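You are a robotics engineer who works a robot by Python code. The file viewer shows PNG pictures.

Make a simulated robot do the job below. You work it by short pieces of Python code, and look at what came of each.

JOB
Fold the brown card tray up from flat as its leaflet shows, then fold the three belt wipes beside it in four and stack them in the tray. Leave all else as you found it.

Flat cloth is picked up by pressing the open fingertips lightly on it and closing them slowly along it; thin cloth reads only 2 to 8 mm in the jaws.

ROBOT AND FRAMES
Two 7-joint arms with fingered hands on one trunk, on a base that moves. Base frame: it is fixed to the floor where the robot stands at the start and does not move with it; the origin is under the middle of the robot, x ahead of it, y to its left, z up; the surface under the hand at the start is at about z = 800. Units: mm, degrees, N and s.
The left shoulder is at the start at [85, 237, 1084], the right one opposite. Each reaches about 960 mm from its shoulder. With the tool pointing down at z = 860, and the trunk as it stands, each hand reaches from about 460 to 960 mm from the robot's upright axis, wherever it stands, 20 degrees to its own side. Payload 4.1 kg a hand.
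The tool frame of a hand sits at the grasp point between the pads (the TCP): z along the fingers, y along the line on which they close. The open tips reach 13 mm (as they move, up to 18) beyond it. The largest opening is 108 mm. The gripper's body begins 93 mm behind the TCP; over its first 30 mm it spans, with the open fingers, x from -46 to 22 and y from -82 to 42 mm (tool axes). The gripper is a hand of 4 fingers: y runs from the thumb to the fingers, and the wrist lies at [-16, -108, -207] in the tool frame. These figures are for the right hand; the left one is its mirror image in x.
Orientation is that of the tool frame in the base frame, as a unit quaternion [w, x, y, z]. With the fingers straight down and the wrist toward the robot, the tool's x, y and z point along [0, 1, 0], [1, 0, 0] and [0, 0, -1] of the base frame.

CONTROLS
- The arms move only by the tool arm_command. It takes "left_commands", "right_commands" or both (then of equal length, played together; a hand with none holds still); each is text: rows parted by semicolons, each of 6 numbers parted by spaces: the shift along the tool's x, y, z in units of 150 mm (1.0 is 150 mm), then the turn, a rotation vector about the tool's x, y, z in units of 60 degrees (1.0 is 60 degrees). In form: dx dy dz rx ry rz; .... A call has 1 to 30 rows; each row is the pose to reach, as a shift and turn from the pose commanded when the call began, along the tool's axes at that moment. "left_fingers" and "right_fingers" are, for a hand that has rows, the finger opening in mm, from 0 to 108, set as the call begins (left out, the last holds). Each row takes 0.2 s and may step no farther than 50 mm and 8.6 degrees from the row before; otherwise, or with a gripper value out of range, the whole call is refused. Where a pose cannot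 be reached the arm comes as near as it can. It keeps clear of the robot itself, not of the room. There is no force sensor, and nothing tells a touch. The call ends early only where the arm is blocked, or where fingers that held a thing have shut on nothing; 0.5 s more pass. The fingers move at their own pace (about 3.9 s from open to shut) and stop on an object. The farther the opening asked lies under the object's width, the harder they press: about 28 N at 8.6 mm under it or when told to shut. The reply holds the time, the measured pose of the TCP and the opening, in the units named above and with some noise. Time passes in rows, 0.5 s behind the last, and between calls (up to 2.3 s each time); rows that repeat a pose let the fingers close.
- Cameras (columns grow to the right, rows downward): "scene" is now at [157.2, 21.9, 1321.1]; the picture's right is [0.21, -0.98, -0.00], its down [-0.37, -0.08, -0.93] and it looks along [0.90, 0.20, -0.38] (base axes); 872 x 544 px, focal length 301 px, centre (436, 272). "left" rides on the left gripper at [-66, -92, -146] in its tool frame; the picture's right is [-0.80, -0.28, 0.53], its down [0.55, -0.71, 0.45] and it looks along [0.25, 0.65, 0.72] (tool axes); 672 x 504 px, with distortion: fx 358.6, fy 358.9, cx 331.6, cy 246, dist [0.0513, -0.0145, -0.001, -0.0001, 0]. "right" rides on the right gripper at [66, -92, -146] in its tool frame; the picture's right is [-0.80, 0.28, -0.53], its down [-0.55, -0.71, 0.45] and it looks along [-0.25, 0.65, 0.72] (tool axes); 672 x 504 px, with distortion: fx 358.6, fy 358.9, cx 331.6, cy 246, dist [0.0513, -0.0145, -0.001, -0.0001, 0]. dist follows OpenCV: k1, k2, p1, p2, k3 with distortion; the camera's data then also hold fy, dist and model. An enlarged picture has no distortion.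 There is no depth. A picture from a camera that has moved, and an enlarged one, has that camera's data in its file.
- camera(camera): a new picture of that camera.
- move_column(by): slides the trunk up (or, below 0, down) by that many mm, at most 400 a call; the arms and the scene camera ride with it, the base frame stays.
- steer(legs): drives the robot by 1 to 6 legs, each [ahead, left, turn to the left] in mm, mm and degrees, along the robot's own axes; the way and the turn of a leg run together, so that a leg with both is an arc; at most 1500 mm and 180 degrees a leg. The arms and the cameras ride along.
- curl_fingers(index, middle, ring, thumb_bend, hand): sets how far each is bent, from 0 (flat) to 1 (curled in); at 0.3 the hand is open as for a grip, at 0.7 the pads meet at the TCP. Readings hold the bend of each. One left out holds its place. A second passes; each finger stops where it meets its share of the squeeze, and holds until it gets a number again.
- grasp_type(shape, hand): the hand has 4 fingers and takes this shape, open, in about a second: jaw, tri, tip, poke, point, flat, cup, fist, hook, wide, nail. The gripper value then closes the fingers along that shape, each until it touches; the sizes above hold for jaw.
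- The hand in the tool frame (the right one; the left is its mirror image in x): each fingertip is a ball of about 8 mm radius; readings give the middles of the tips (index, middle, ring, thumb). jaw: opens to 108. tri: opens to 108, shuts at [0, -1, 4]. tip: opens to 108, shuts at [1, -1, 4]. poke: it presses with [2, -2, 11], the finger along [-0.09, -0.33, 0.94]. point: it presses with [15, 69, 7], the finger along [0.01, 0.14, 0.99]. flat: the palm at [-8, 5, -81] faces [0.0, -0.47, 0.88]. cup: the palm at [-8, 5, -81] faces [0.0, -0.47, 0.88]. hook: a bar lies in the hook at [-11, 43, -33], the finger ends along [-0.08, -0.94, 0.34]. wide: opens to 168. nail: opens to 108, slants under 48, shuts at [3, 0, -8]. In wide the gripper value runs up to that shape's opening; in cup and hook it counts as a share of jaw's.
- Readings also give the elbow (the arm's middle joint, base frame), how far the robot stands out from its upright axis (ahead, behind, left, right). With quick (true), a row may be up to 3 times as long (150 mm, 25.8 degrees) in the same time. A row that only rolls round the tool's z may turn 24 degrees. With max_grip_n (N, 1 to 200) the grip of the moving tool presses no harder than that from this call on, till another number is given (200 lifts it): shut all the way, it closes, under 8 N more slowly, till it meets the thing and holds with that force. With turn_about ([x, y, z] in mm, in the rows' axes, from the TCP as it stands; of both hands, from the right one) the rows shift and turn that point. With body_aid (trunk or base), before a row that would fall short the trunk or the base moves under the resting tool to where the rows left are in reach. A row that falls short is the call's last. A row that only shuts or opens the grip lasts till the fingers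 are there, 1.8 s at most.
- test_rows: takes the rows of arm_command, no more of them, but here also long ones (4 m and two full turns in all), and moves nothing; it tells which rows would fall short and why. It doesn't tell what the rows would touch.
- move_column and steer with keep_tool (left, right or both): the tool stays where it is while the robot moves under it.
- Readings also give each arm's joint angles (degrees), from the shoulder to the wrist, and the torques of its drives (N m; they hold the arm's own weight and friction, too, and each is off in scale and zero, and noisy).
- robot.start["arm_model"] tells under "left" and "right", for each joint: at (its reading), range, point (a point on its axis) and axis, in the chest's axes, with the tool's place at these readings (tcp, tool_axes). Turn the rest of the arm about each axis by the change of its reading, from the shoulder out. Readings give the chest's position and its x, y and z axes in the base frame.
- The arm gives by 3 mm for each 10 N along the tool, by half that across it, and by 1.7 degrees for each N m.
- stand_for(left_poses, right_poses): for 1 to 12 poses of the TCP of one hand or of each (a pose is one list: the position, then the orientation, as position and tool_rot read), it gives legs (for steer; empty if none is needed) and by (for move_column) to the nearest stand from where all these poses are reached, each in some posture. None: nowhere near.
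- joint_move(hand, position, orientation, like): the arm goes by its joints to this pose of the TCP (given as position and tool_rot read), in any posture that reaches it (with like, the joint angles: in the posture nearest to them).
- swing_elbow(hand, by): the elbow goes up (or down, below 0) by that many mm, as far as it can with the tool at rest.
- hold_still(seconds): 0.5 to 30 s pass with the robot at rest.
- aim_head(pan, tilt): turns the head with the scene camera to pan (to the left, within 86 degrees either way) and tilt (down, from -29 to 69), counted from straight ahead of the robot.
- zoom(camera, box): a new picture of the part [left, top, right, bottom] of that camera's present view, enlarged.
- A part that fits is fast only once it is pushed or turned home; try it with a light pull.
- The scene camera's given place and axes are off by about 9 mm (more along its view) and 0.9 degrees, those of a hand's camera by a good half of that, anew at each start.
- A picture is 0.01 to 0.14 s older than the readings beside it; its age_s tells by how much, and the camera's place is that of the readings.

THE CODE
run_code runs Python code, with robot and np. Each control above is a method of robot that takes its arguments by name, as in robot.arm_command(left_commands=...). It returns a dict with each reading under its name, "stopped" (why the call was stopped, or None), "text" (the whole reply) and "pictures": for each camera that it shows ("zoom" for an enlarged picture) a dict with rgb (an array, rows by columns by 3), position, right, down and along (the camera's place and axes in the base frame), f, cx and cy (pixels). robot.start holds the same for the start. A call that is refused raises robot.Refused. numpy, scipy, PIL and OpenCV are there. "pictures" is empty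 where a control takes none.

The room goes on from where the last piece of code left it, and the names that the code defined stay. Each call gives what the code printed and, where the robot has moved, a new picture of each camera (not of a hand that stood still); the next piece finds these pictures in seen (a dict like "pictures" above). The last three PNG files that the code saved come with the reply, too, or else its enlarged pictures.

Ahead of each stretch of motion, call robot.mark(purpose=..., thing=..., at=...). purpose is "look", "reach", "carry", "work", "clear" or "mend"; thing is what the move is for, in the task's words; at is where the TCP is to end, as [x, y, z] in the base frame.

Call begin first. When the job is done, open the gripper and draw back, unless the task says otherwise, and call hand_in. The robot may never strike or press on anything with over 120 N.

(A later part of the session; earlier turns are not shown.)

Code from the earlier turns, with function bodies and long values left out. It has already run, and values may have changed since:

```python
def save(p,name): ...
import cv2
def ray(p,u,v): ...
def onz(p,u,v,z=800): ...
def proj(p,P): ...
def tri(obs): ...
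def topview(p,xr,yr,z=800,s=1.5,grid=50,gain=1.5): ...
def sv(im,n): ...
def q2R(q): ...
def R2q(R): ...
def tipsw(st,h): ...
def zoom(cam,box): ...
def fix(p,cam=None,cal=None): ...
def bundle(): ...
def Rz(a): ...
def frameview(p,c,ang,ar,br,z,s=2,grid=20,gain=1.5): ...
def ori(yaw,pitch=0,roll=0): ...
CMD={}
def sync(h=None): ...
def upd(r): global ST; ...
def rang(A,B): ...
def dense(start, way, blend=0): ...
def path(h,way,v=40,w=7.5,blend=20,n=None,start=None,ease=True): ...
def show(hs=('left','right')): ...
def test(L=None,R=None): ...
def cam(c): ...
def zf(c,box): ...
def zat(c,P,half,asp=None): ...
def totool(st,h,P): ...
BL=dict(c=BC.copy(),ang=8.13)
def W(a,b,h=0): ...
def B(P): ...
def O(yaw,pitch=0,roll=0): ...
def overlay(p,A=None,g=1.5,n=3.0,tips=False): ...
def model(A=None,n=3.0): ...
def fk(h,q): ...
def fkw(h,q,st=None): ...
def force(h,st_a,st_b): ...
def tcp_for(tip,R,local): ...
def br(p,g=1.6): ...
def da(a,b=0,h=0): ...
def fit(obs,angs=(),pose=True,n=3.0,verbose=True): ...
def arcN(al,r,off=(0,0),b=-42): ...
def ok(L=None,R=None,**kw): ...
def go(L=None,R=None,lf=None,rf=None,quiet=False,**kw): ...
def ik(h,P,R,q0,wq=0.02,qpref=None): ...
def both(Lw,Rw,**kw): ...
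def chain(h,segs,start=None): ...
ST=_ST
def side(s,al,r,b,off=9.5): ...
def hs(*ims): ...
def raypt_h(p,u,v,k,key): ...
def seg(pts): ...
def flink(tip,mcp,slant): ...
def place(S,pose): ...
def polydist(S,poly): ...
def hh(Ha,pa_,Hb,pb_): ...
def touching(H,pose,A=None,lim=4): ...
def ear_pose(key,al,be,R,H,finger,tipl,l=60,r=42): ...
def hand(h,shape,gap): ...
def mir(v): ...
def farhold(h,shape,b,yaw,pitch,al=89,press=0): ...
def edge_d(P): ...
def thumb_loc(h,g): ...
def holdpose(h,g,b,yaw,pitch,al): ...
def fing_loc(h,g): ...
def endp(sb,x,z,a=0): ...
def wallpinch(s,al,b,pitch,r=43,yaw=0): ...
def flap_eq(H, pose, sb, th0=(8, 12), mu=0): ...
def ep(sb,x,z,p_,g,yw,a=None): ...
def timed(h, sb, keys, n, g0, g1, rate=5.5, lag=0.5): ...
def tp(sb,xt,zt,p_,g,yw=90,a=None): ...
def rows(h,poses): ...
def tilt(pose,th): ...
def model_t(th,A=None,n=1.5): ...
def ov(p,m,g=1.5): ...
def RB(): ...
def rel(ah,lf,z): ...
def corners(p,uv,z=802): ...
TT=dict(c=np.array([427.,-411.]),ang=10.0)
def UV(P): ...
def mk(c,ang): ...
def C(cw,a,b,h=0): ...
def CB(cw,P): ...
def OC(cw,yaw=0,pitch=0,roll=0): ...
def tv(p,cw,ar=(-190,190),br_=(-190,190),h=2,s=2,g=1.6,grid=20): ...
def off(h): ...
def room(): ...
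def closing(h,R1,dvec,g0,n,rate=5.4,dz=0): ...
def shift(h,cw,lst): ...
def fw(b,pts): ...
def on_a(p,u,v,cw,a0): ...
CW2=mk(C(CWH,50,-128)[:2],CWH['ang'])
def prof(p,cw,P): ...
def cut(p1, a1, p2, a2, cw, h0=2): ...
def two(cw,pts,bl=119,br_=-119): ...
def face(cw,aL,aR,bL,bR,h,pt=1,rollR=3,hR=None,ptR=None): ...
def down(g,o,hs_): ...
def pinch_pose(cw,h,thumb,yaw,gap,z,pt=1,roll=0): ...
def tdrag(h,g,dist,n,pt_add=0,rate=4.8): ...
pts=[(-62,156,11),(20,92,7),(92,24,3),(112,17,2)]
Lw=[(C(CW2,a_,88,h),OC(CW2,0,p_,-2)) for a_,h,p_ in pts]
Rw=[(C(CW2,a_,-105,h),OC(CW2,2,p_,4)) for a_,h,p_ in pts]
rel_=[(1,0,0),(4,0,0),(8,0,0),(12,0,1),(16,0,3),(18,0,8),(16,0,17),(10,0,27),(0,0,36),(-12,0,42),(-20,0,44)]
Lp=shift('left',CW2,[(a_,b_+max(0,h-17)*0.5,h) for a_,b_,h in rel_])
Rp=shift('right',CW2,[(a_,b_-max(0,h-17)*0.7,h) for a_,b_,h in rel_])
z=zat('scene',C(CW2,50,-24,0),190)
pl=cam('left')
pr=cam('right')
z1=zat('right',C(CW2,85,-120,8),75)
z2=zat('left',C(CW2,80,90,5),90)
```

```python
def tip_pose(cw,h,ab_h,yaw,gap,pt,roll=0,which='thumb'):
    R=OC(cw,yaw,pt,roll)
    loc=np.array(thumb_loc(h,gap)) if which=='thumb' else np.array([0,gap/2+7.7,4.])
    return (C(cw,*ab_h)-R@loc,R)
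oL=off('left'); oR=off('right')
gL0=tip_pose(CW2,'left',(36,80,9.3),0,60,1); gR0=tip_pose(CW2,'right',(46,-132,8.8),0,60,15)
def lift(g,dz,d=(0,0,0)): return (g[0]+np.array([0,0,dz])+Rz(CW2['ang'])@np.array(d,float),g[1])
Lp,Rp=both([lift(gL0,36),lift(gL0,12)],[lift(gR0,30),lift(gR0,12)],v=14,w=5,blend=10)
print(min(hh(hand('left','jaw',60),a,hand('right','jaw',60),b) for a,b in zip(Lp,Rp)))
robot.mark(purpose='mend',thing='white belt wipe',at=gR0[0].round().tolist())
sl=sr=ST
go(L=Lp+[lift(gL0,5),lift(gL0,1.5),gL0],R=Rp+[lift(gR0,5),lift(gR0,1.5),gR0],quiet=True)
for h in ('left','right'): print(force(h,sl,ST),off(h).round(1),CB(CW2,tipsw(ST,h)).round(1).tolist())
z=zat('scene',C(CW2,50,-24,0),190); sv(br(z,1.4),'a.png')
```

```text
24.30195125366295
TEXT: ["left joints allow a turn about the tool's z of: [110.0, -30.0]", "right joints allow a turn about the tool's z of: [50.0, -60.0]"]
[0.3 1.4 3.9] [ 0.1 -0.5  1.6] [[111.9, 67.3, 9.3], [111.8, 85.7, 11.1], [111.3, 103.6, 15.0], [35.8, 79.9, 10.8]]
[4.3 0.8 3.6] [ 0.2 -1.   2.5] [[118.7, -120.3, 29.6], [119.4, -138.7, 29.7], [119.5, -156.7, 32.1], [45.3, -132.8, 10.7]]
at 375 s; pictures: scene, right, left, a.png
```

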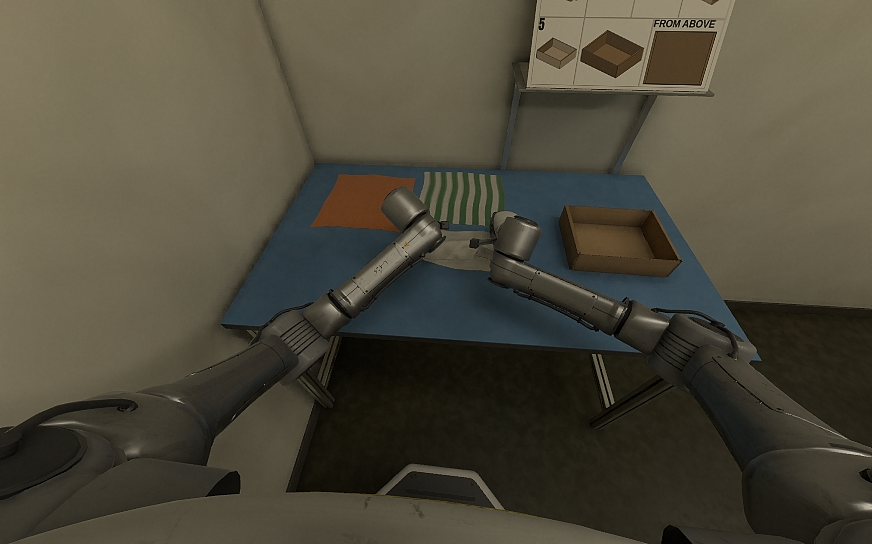

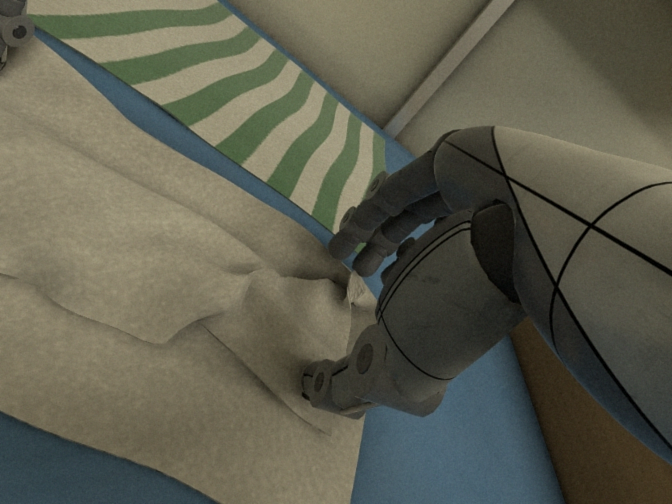

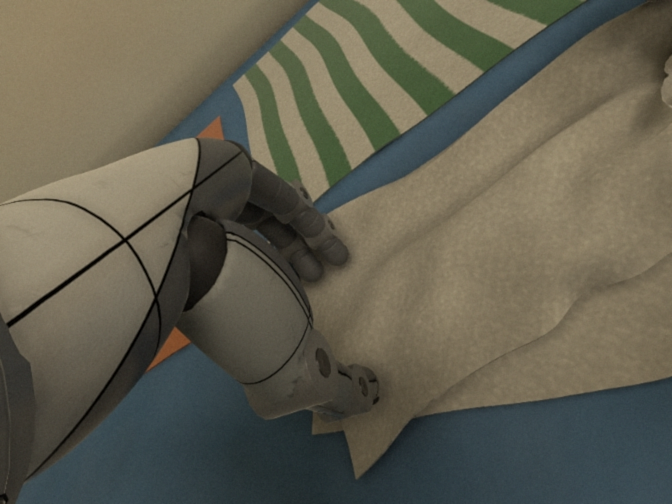

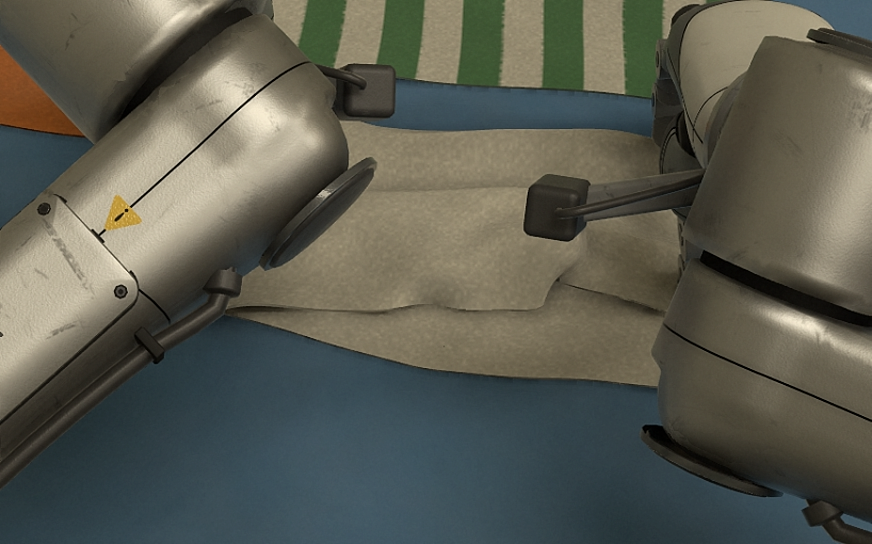

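```python
gL1=(gL0[0]+Rz(CW2['ang'])@np.array([25,6,0.]),OC(CW2,-8,1)); gR1=lift(gR0,0,(-30,-13,0))
Lp,Rp=both([gL1],[gR1],v=6,w=2)
robot.mark(purpose='work',thing='white belt wipe',at=gR1[0].round().tolist())
go(L=Lp,R=Rp,quiet=True)
for h in ('left','right'): print(force(h,sl,ST),off(h).round(1),CB(CW2,tipsw(ST,h)).round(1).tolist())
z=zat('scene',C(CW2,50,-24,0),190); pl=cam('left'); pr=cam('right')
sv(hs(tv(pl,CW2,(-40,170),(-190,140),h=3,s=2.2,g=1.3),tv(pr,CW2,(-40,170),(-190,140),h=3,s=2.2,g=1.3)),'b.png'); sv(br(z,1.4),'a.png')
```

```text
TEXT: ["left joints allow a turn about the tool's z of: [90.0, -90.0]", "right joints allow a turn about the tool's z of: [70.0, -70.0]"]
[-1.5  0.3  2.9] [-0.3 -1.5  1.9] [[133.1, 66.9, 9.8], [137.2, 85.3, 11.3], [139.2, 103.1, 15.1], [61.1, 90.2, 11.2]]
[6.4 1.7 4.7] [ 0.9 -0.6  2.9] [[89.5, -133.1, 30.1], [88.9, -151.5, 29.5], [90.2, -169.5, 32.6], [16.0, -145.3, 12.1]]
at 378 s; pictures: scene, right, left, b.png, a.png
```

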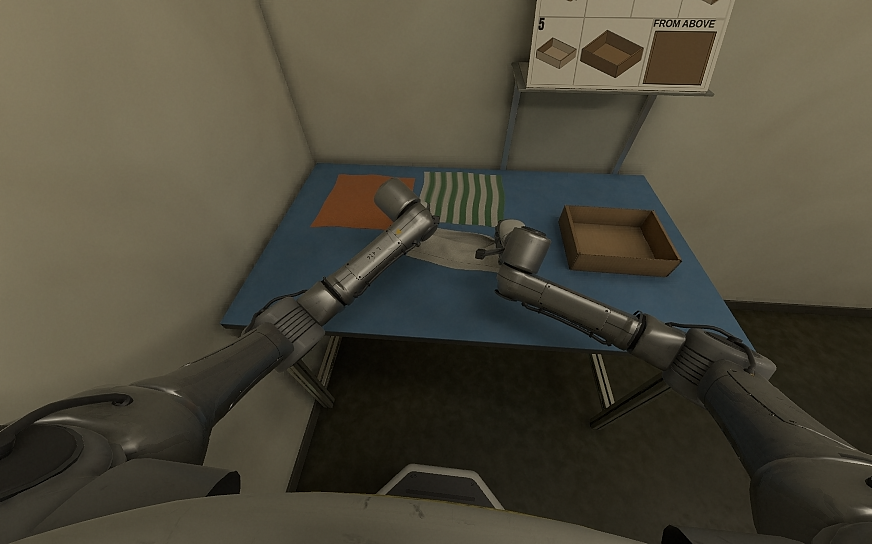

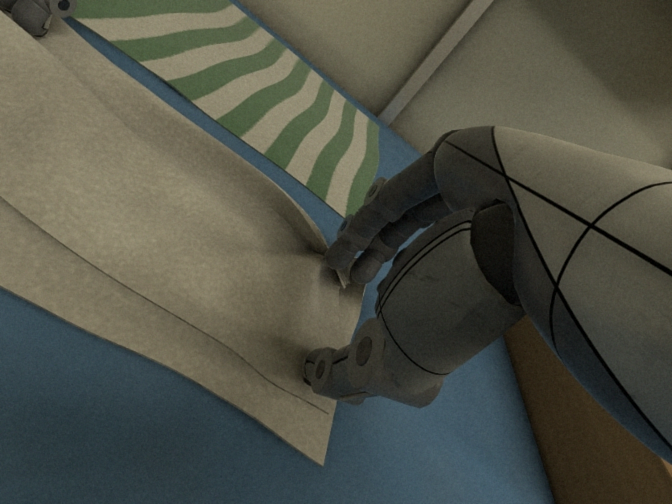

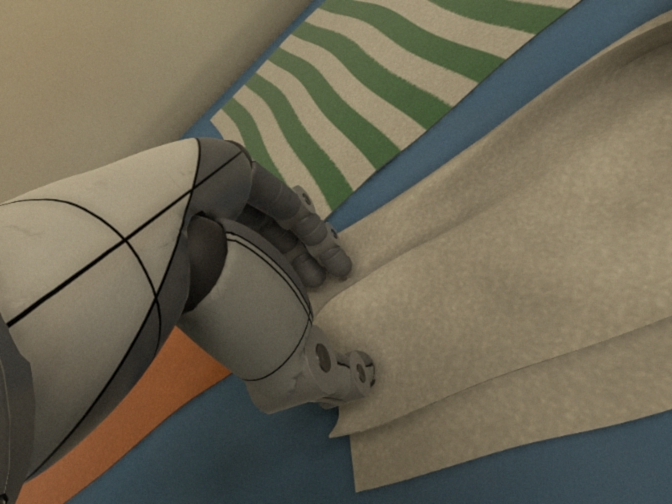

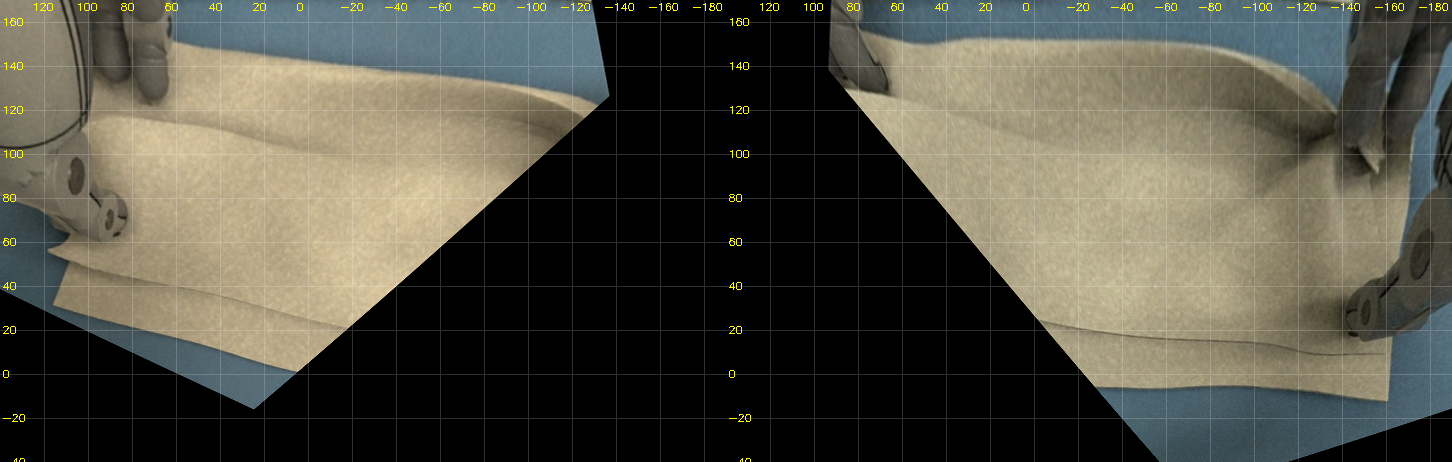

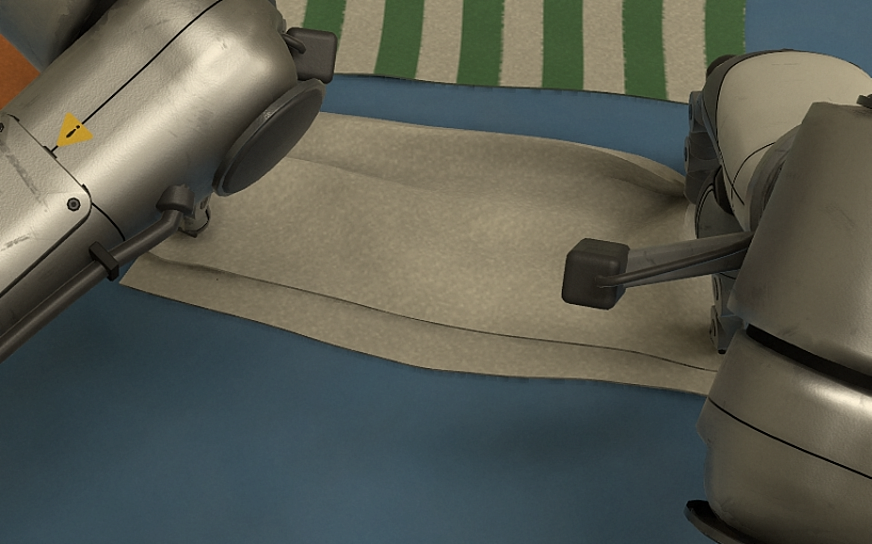

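```python
Lp=shift('left',CW2,[(-3,0,0),(-6,0,0),(-8,0,0),(-8,0,2),(-8,0,12),(-8,4,28),(-8,10,44)])
Rp=shift('right',CW2,[(-3,0,0),(-6,-1,0),(-8,-1,0),(-8,-1,2),(-7,-1,12),(-2,-3,28),(6,-6,44)])
go(L=Lp,R=Rp,quiet=True)
z=zat('scene',C(CW2,60,-24,0),190); pl=cam('left'); pr=cam('right')
sv(hs(tv(pl,CW2,(-40,180),(-190,140),h=3,s=2.2,g=1.3),tv(pr,CW2,(-40,180),(-190,140),h=3,s=2.2,g=1.3)),'b.png'); sv(tv(z,CW2,(-50,180),(-200,150),h=3,s=3,g=1.4),'a.png')
z1=zat('right',C(CW2,95,-135,12),60); sv(br(z1,1.7),'c.png')
```

```text
TEXT: ["left joints allow a turn about the tool's z of: [100.0, -110.0]", "right joints allow a turn about the tool's z of: [80.0, -70.0]"]
at 381 s; pictures: scene, right, left, b.png, a.png, c.png
```

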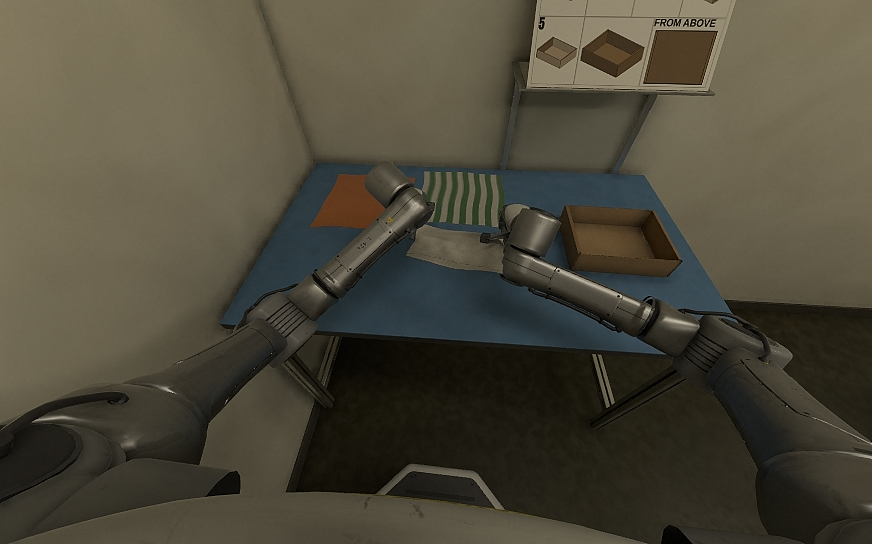

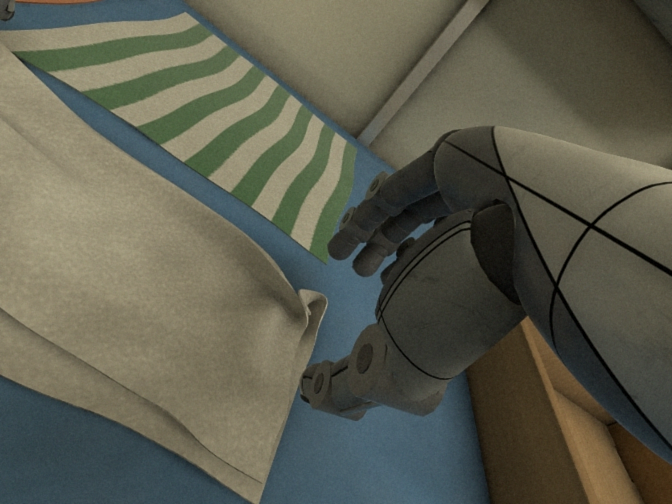

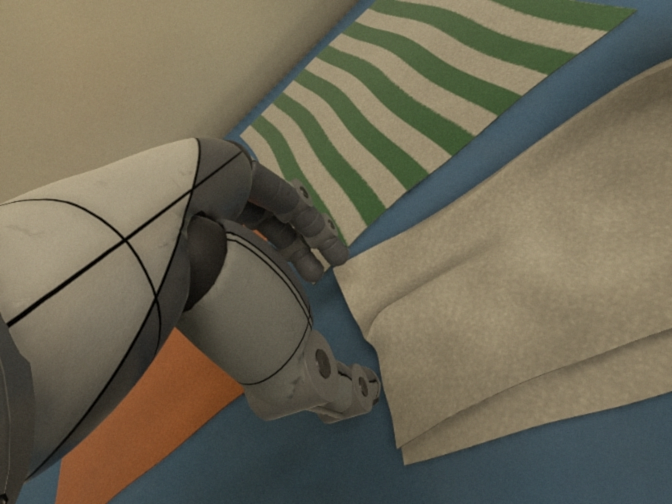

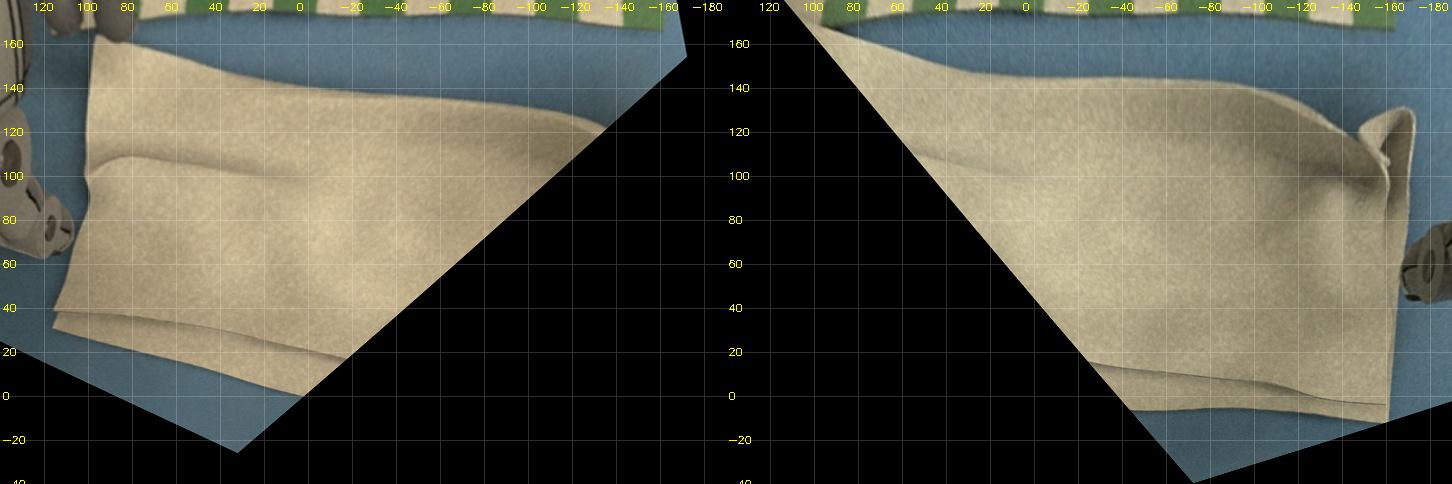

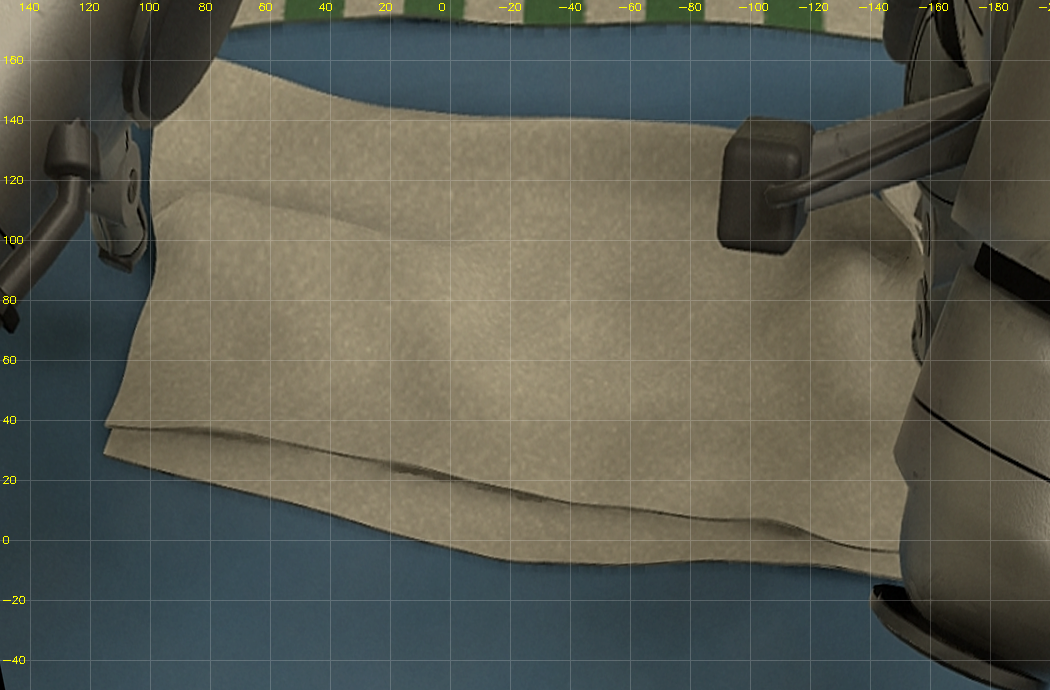

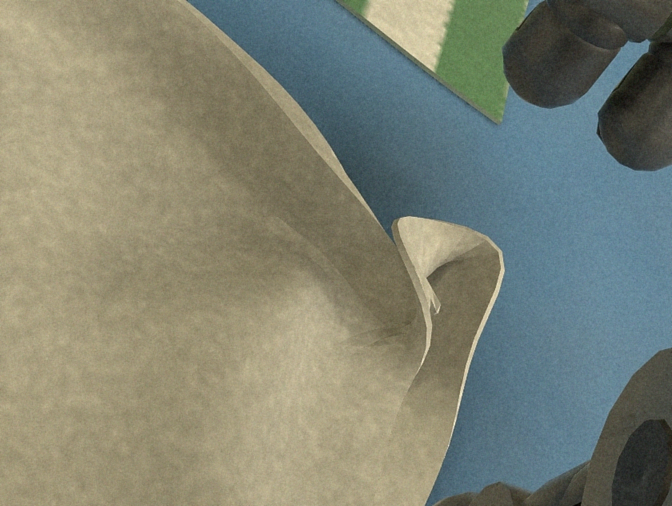

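```python
print(CB(CW2,CMD['left'][0]).round(0),CB(CW2,CMD['right'][0]).round(0))
G=62
def tips_of(h,g,G):
    tl=np.array([[9,G/2+7.7,4],[-10,G/2+7.7,4],[-28,G/2+7.7,0.5],thumb_loc('right',G)])
    if h=='left': tl=tl*[-1,1,1]
    return g[0]+tl@g[1].T
gL=(C(CW2,9.5,-20,11),OC(CW2,-91,2.8,5)); gR=(C(CW2,122,-33,11.3),OC(CW2,87,1.7,2))
print(CB(CW2,tips_of('left',gL,G)).round(1).tolist()); print(CB(CW2,tips_of('right',gR,G)).round(1).tolist())
Lw=[(C(CW2,35,70,75),OC(CW2,-60,2,3)),(C(CW2,9.5,-5,55),OC(CW2,-88,2.8,5)),lift(gL,30)]
Rw=[(C(CW2,110,-120,80),OC(CW2,55,6,2)),(C(CW2,122,-50,58),OC(CW2,84,2,2)),lift(gR,32)]
Lp,Rp=both(Lw,Rw,v=30,w=7.5,blend=20)
print(len(Lp),[float(hh(hand('left','jaw',G),a,hand('right','jaw',G),b).round(0)) for a,b in zip(Lp+[gL],Rp+[gR])])
print(ok(Lp+[gL,lift(gL,160)],Rp+[gR,lift(gR,160)]))
```

```text
[[91. 92. 56.]] [[  58. -147.   65.]]
[[0.2, -58.7, 8.1], [19.1, -59.0, 9.8], [36.8, -59.0, 14.8], [14.2, 18.5, 7.0]]
[[114.9, 6.2, 8.8], [133.9, 5.2, 8.1], [152.0, 4.2, 11.0], [123.7, -71.7, 7.5]]
14 [89.0, 106.0, 126.0, 141.0, 129.0, 119.0, 113.0, 109.0, 89.0, 61.0, 50.0, 56.0, 62.0, 59.0, 59.0]
(False, ['right hand would fall short: row 13, 14, 15, 16 (row 13: the arm is stretched; short by 4.0 mm and 1.0 degrees; another posture of the arm reaches the last pose; with body_aid the robot looks for a place from which the rows are in reach)'])
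at 381 s; pictures: scene
```

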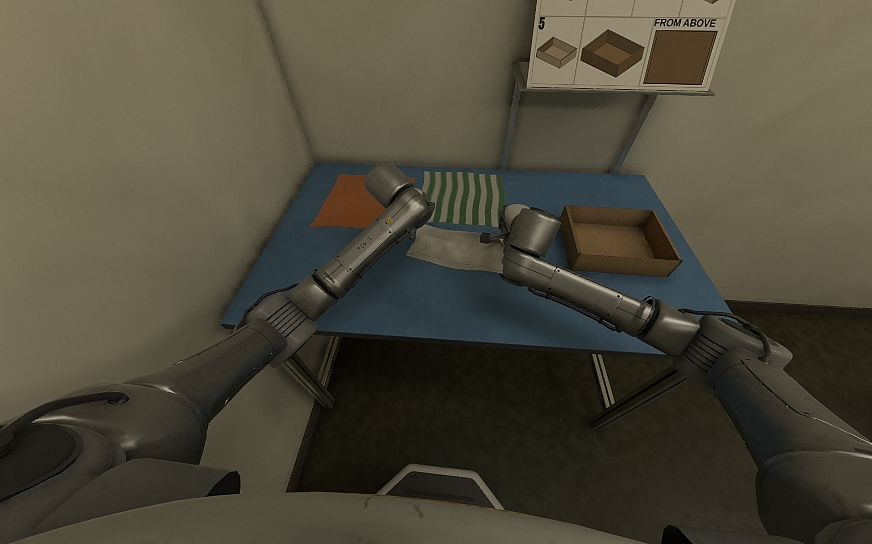

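```python
print(TT)
def XY(u,v): return np.r_[TT['c']+Rz(TT['ang'])[:2,:2]@np.array([u,v],float),0]
def wrist(h,g): return g[0]+g[1]@np.array([-16 if h=='right' else 16,-108,-207.])
def shoulder(h,stand,dz=0):
    u,v,hd=stand; return XY(u,v)+Rz(hd)@np.array([85+8,237 if h=='left' else -237,1218+dz])
now=(*UV(RB()[0])[0],RB()[1]); print(now)
print('failing',np.linalg.norm(wrist('right',Rp[12])-shoulder('right',now)),'ok',np.linalg.norm(wrist('right',Rp[11])-shoulder('right',now)))
CG=mk(np.mean([(706,168),(984,212),(938,489),(659,446)],0),9.3); CO=mk(np.mean([(612,466),(891,510),(845,788),(564,745)],0),9.3)
print(UV(np.r_[CG['c'],0]),UV(np.r_[CO['c'],0]))
tasks={'white':(gL,gR),'tray0':((W(-55,90,170),O(-90)),(W(57,90,170),O(90))),'tray1':((W(-55,-45,20),O(-90)),(W(57,-45,20),O(90))),
 'green1':((C(CG,10,120,11),OC(CG,0,2)),(C(CG,10,-120,11),OC(CG,0,2))),'orange1':((C(CO,10,120,11),OC(CO,0,2)),(C(CO,10,-120,11),OC(CO,0,2)))}
for stand in [(-330,450,9),(-300,450,9),(-270,450,9),(-270,500,9),(-250,450,9),(-300,500,0),(-270,480,9)]:
    print(stand,{k:[int(np.linalg.norm(wrist(h,g)-shoulder(h,stand))) for h,g in zip(('left','right'),v)] for k,v in tasks.items()})
```

```text
{'c': array([ 427., -411.]), 'ang': 10.0}
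(np.float64(-453.0), np.float64(673.0), 8.7)
failing 733.4202090231315 ok 712.7589783291461
[[517. 660.]] [[477. 970.]]
(-330, 450, 9) {'white': [508, 703], 'tray0': [574, 632], 'tray1': [669, 670], 'green1': [687, 751], 'orange1': [766, 896]}
(-300, 450, 9) {'white': [481, 678], 'tray0': [547, 602], 'tray1': [647, 642], 'green1': [659, 725], 'orange1': [742, 876]}
(-270, 450, 9) {'white': [455, 653], 'tray0': [521, 572], 'tray1': [625, 614], 'green1': [631, 700], 'orange1': [719, 857]}
(-270, 500, 9) {'white': [446, 630], 'tray0': [547, 574], 'tray1': [657, 626], 'green1': [624, 679], 'orange1': [691, 821]}
(-250, 450, 9) {'white': [438, 637], 'tray0': [504, 552], 'tray1': [610, 595], 'green1': [612, 683], 'orange1': [704, 844]}
(-300, 500, 0) {'white': [444, 693], 'tray0': [532, 641], 'tray1': [641, 686], 'green1': [620, 743], 'orange1': [697, 876]}
(-270, 480, 9) {'white': [449, 639], 'tray0': [536, 573], 'tray1': [644, 621], 'green1': [626, 687], 'orange1': [702, 835]}
at 381 s; pictures: none, as the robot has not moved
```

```python
robot.mark(purpose='reach',thing='white belt wipe',at=gR[0].round().tolist())
r=upd(robot.steer(legs=[[177,-179,0]],keep_tool='both')); print(r['text'][:400]); show(); sync(); room(); print(UV(RB()[0]),RB())
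z=zat('scene',C(CW2,60,-24,0),190); pl=cam('left'); pr=cam('right')
sv(hs(tv(pl,CW2,(-40,180),(-190,140),h=3,s=2.2,g=1.3),tv(pr,CW2,(-40,180),(-190,140),h=3,s=2.2,g=1.3)),'b.png'); sv(tv(z,CW2,(-50,180),(-200,150),h=3,s=3,g=1.4),'a.png')
```

```text
time: 386.3
left_position: [588.0, 408.8, 855.9]
left_tool_rot: [0.007, 0.7, 0.714, 0.006]
left_finger_gap: 59.1
left_shape: jaw
left_bend: [0.48, 0.48, 0.48, 0.49]
left_fingertips: [[-8.2, 37.2, 4.1], [9.8, 38.0, 3.6], [27.7, 37.6, -0.3], [4.1, -38.0, 2.7]]
left_joint angles: [12.6, 37.3, -17.3, 124.0, 25.4, -83.8, 29.3]
left_joint torques: [12.61, 9.34, 6.74, 7.34, -1.14, 0.76, 0.1]
left_elbow: 
left pos [588.  408.8 855.9] err [-0.9 -1.2 -0.6] aerr 0.1 gap 59.1 q [12.6, 37.3, -17.3, 124.0, 25.4, -83.8, 29.3] elb [178.0, 506.0, 914.0]
   tips [[-8.2, 37.2, 4.1], [9.8, 38.0, 3.6], [27.7, 37.6, -0.3], [4.1, -38.0, 2.7]] tq [12.61, 9.34, 6.74, 7.34, -1.14, 0.76, 0.1]
right pos [593.1 167.5 863.8] err [-1.2 -0.6 -1.2] aerr 0.3 gap 60.7 q [40.6, 14.2, -71.7, 112.8, -9.6, -101.0, 80.8] elb [444.0, -194.0, 930.0]
   tips [[8.8, 37.3, 3.5], [-9.8, 38.1, 3.4], [-27.6, 38.5, 1.2], [-4.4, -36.9, 3.0]] tq [15.25, -1.36, 7.51, 4.64, -2.54, 0.09, 0.23]
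elbows [[-86.0, 946.0], [54.0, 211.0]] 914.0 930.0 stands out [650.0, 290.0, 540.0, 340.0]
[[-277.  490.]] (array([68.6, 23.6,  0. ]), 8.8)
at 386 s; pictures: scene, b.png, a.png
```

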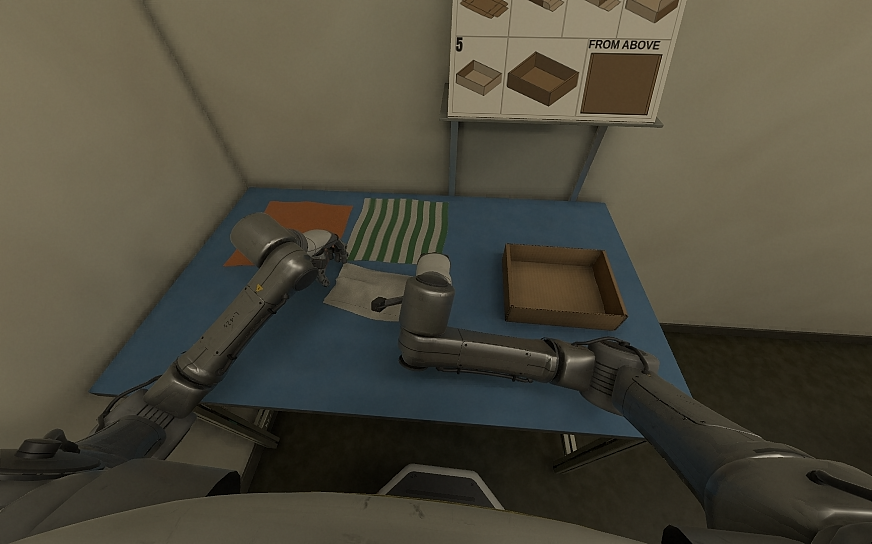

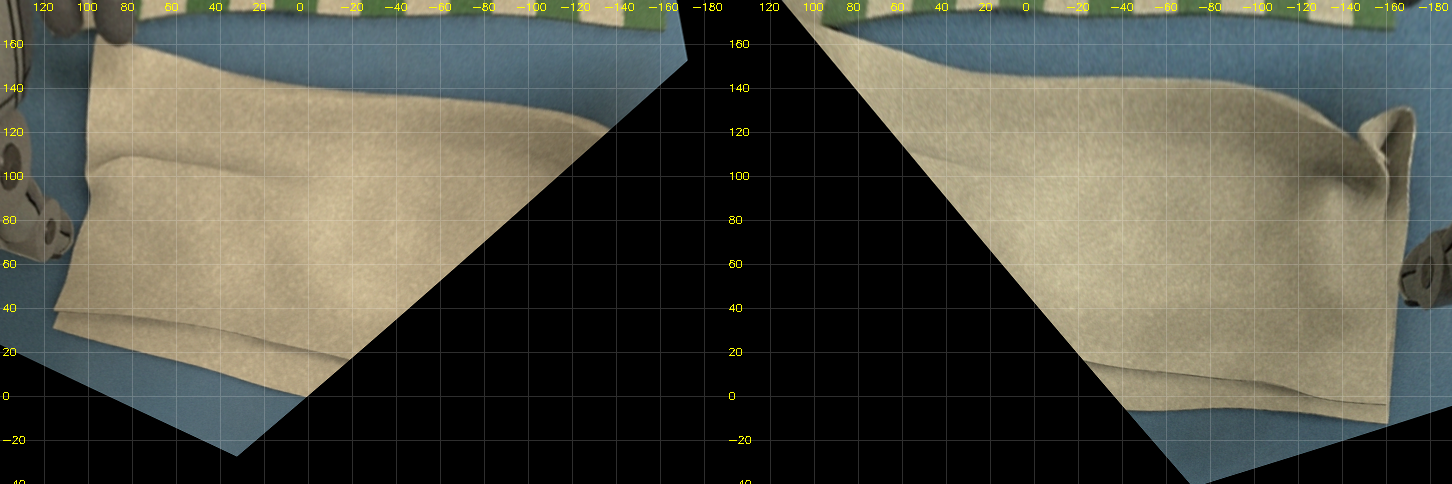

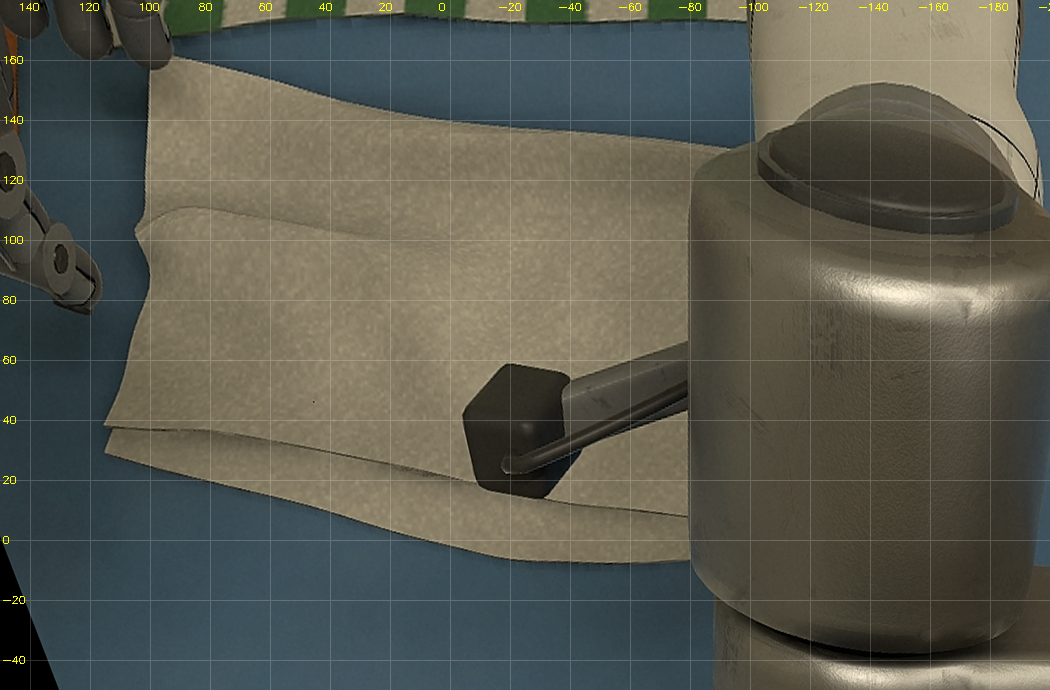

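```python
gL=(C(CW2,9.5,-20,11),OC(CW2,-91,2.8,5)); gR=(C(CW2,118,-32,11.3),OC(CW2,86,1.7,2))
Lw=[(C(CW2,35,70,75),OC(CW2,-60,2,3)),(C(CW2,9.5,-5,55),OC(CW2,-88,2.8,5)),lift(gL,24)]
Rw=[(C(CW2,110,-120,80),OC(CW2,55,6,2)),(C(CW2,118,-50,60),OC(CW2,84,2,2)),lift(gR,32)]
Lp,Rp=both(Lw,Rw,v=30,w=7.5,blend=20)
print(len(Lp),[float(hh(hand('left','jaw',G),a,hand('right','jaw',G),b).round(0)) for a,b in zip(Lp+[gL],Rp+[gR])])
tl=[gL,lift(gL,170),(W(-55,250,185),O(-90,2,3)),(W(-55,90,170),O(-90,2,3)),(W(-55,-45,20),O(-90,2,3))]
tr=[gR,lift(gR,170),(W(54,250,185),O(90,2,2)),(W(54,90,170),O(90,2,2)),(W(54,-45,20),O(90,2,2))]
print(ok(Lp+tl,Rp+tr))
zt=zat('scene',W(0,0,30),190); sv(tv(zt,BL,(-150,150),(-170,170),h=66,s=2.5,g=1.4),'a.png')
```

```text
14 [89.0, 106.0, 127.0, 140.0, 128.0, 119.0, 112.0, 108.0, 86.0, 58.0, 48.0, 53.0, 57.0, 55.0, 54.0]
(True, ['every row is in reach'])
at 386 s; pictures: scene, a.png
```

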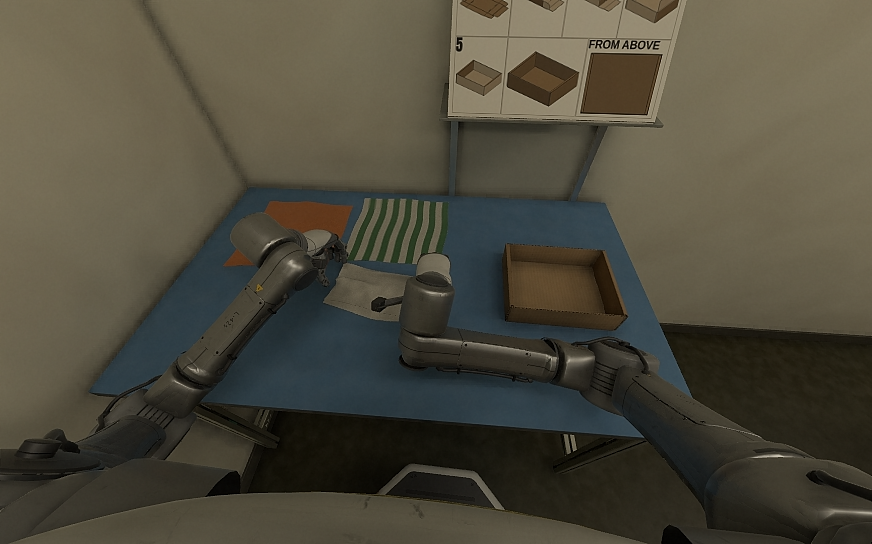

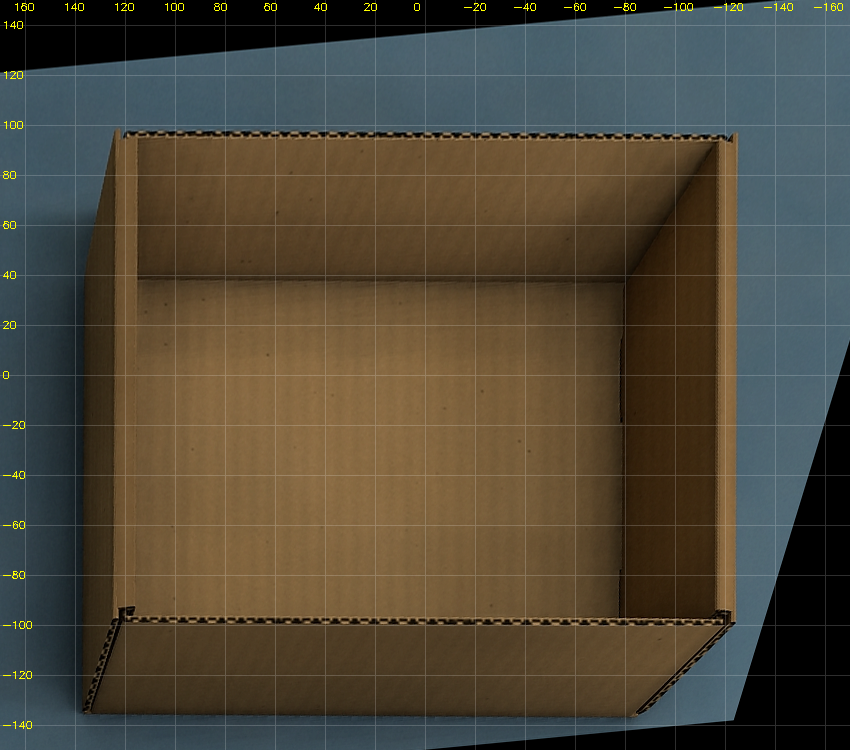

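```python
robot.mark(purpose='reach',thing='white belt wipe',at=gR[0].round().tolist())
go(L=Lp,R=Rp,lf=G,rf=G); room(); sl=sr=ST; oL=off('left'); oR=off('right')
pl=cam('left'); pr=cam('right'); z=zat('scene',C(CW2,60,-24,0),190)
def marks(im,cw,ar,br_,s,pts,col=(255,0,0)):
    for P in pts:
        a_,b_,_=CB(cw,P)[0]; cv2.circle(im,(int((br_[1]-b_)*s),int((ar[1]-a_)*s)),int(8*s),col,1)
    return im
tp=np.vstack([tips_of('left',gL,G),tips_of('right',gR,G)])
sv(hs(*[marks(tv(p,CW2,(-40,180),(-170,120),h=3,s=2.4,g=1.4),CW2,(-40,180),(-170,120),2.4,tp) for p in (pl,pr)]),'b.png')
```

```text
TEXT: ["left joints allow a turn about the tool's z of: [100.0, -150.0]", "right joints allow a turn about the tool's z of: [80.0, -50.0]"]
left pos [526.  286.1 835.1] err [-0.5 -0.1  0.1] aerr 0.2 gap 60.7 q [20.0, 48.4, -27.4, 124.4, 77.5, -74.0, -40.2] elb [205.0, 559.0, 975.0]
   tips [[-9.4, 38.4, 4.3], [9.8, 38.0, 3.6], [28.4, 38.4, -0.8], [4.8, -38.5, 3.4]] tq [13.88, 9.42, 7.86, 5.62, -0.2, 0.82, 0.02]
right pos [636.1 290.2 843.2] err [ 0.5 -1.3 -0.1] aerr 0.3 gap 61.9 q [70.4, 17.3, -75.1, 82.8, 80.6, -46.6, -11.5] elb [553.0, -145.0, 1100.0]
   tips [[8.6, 39.3, 3.9], [-10.0, 39.5, 4.2], [-27.6, 38.6, 0.5], [-3.7, -38.8, 2.3]] tq [22.64, 4.05, 11.02, 2.19, -1.27, 0.46, 0.17]
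elbows [[-50.0, 994.0], [170.0, 240.0]] 975.0 1100.0 stands out [660.0, 290.0, 590.0, 320.0]
at 390 s; pictures: scene, right, left, b.png
```

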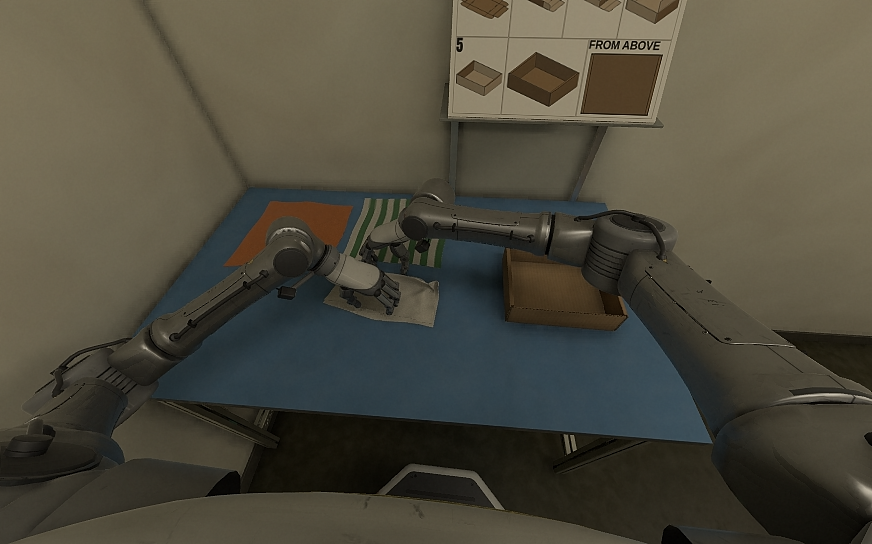

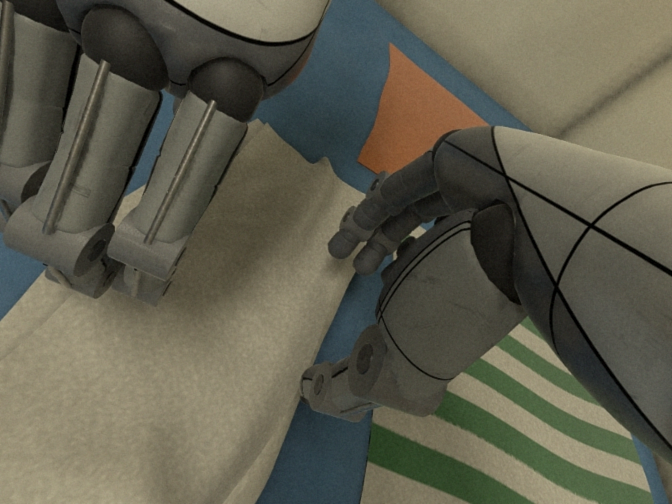

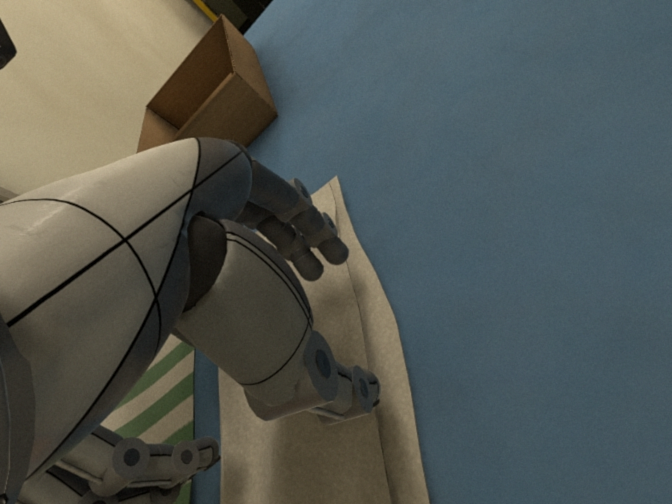

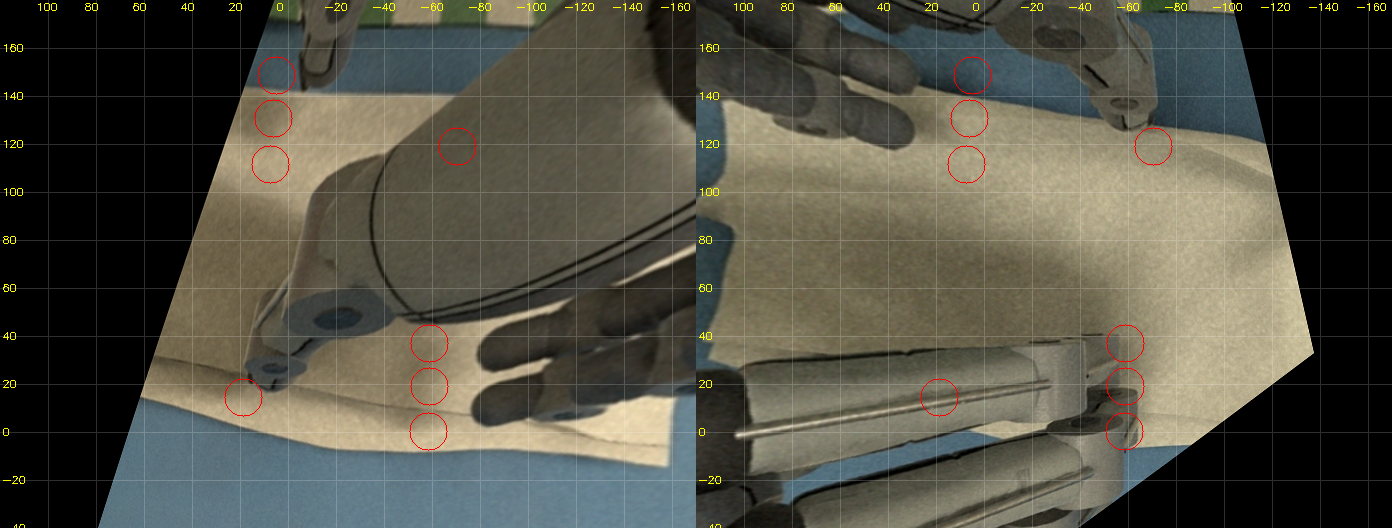

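```python
gL=(C(CW2,9,-21,11),OC(CW2,-91,2.8,5)); gR=(C(CW2,114,-34,11.3),OC(CW2,82.5,1.7,1))
go(L=down(gL,oL,[29,22,17,13,11]),R=down(gR,oR,[33,24,17,13.3,11.3]),quiet=True)
for h in ('left','right'): print(force(h,sl,ST),off(h).round(1),CB(CW2,tipsw(ST,h)).round(1).tolist())
za=zat('left',C(CW2,9,-20,5),70); zb=zat('right',C(CW2,114,-34,5),70); zc=zat('scene',C(CW2,50,-24,10),130)
sv(hs(br(za,1.4),br(zb,1.4)),'a.png'); sv(br(zc,1.4),'b.png')
```

```text
TEXT: ["left joints allow a turn about the tool's z of: [100.0, -140.0]", "right joints allow a turn about the tool's z of: [80.0, -60.0]"]
[0.7 0.8 6.2] [ 0.2 -0.5  2.9] [[0.2, -59.9, 10.4], [19.2, -59.7, 12.8], [37.4, -60.1, 18.8], [15.4, 16.8, 9.1]]
[-1.2 -3.3  9. ] [-0.2 -1.3  3.4] [[109.7, 6.3, 12.1], [128.1, 4.2, 11.5], [145.5, 1.0, 14.9], [112.0, -72.7, 11.4]]
at 392 s; pictures: scene, right, left, a.png, b.png
```

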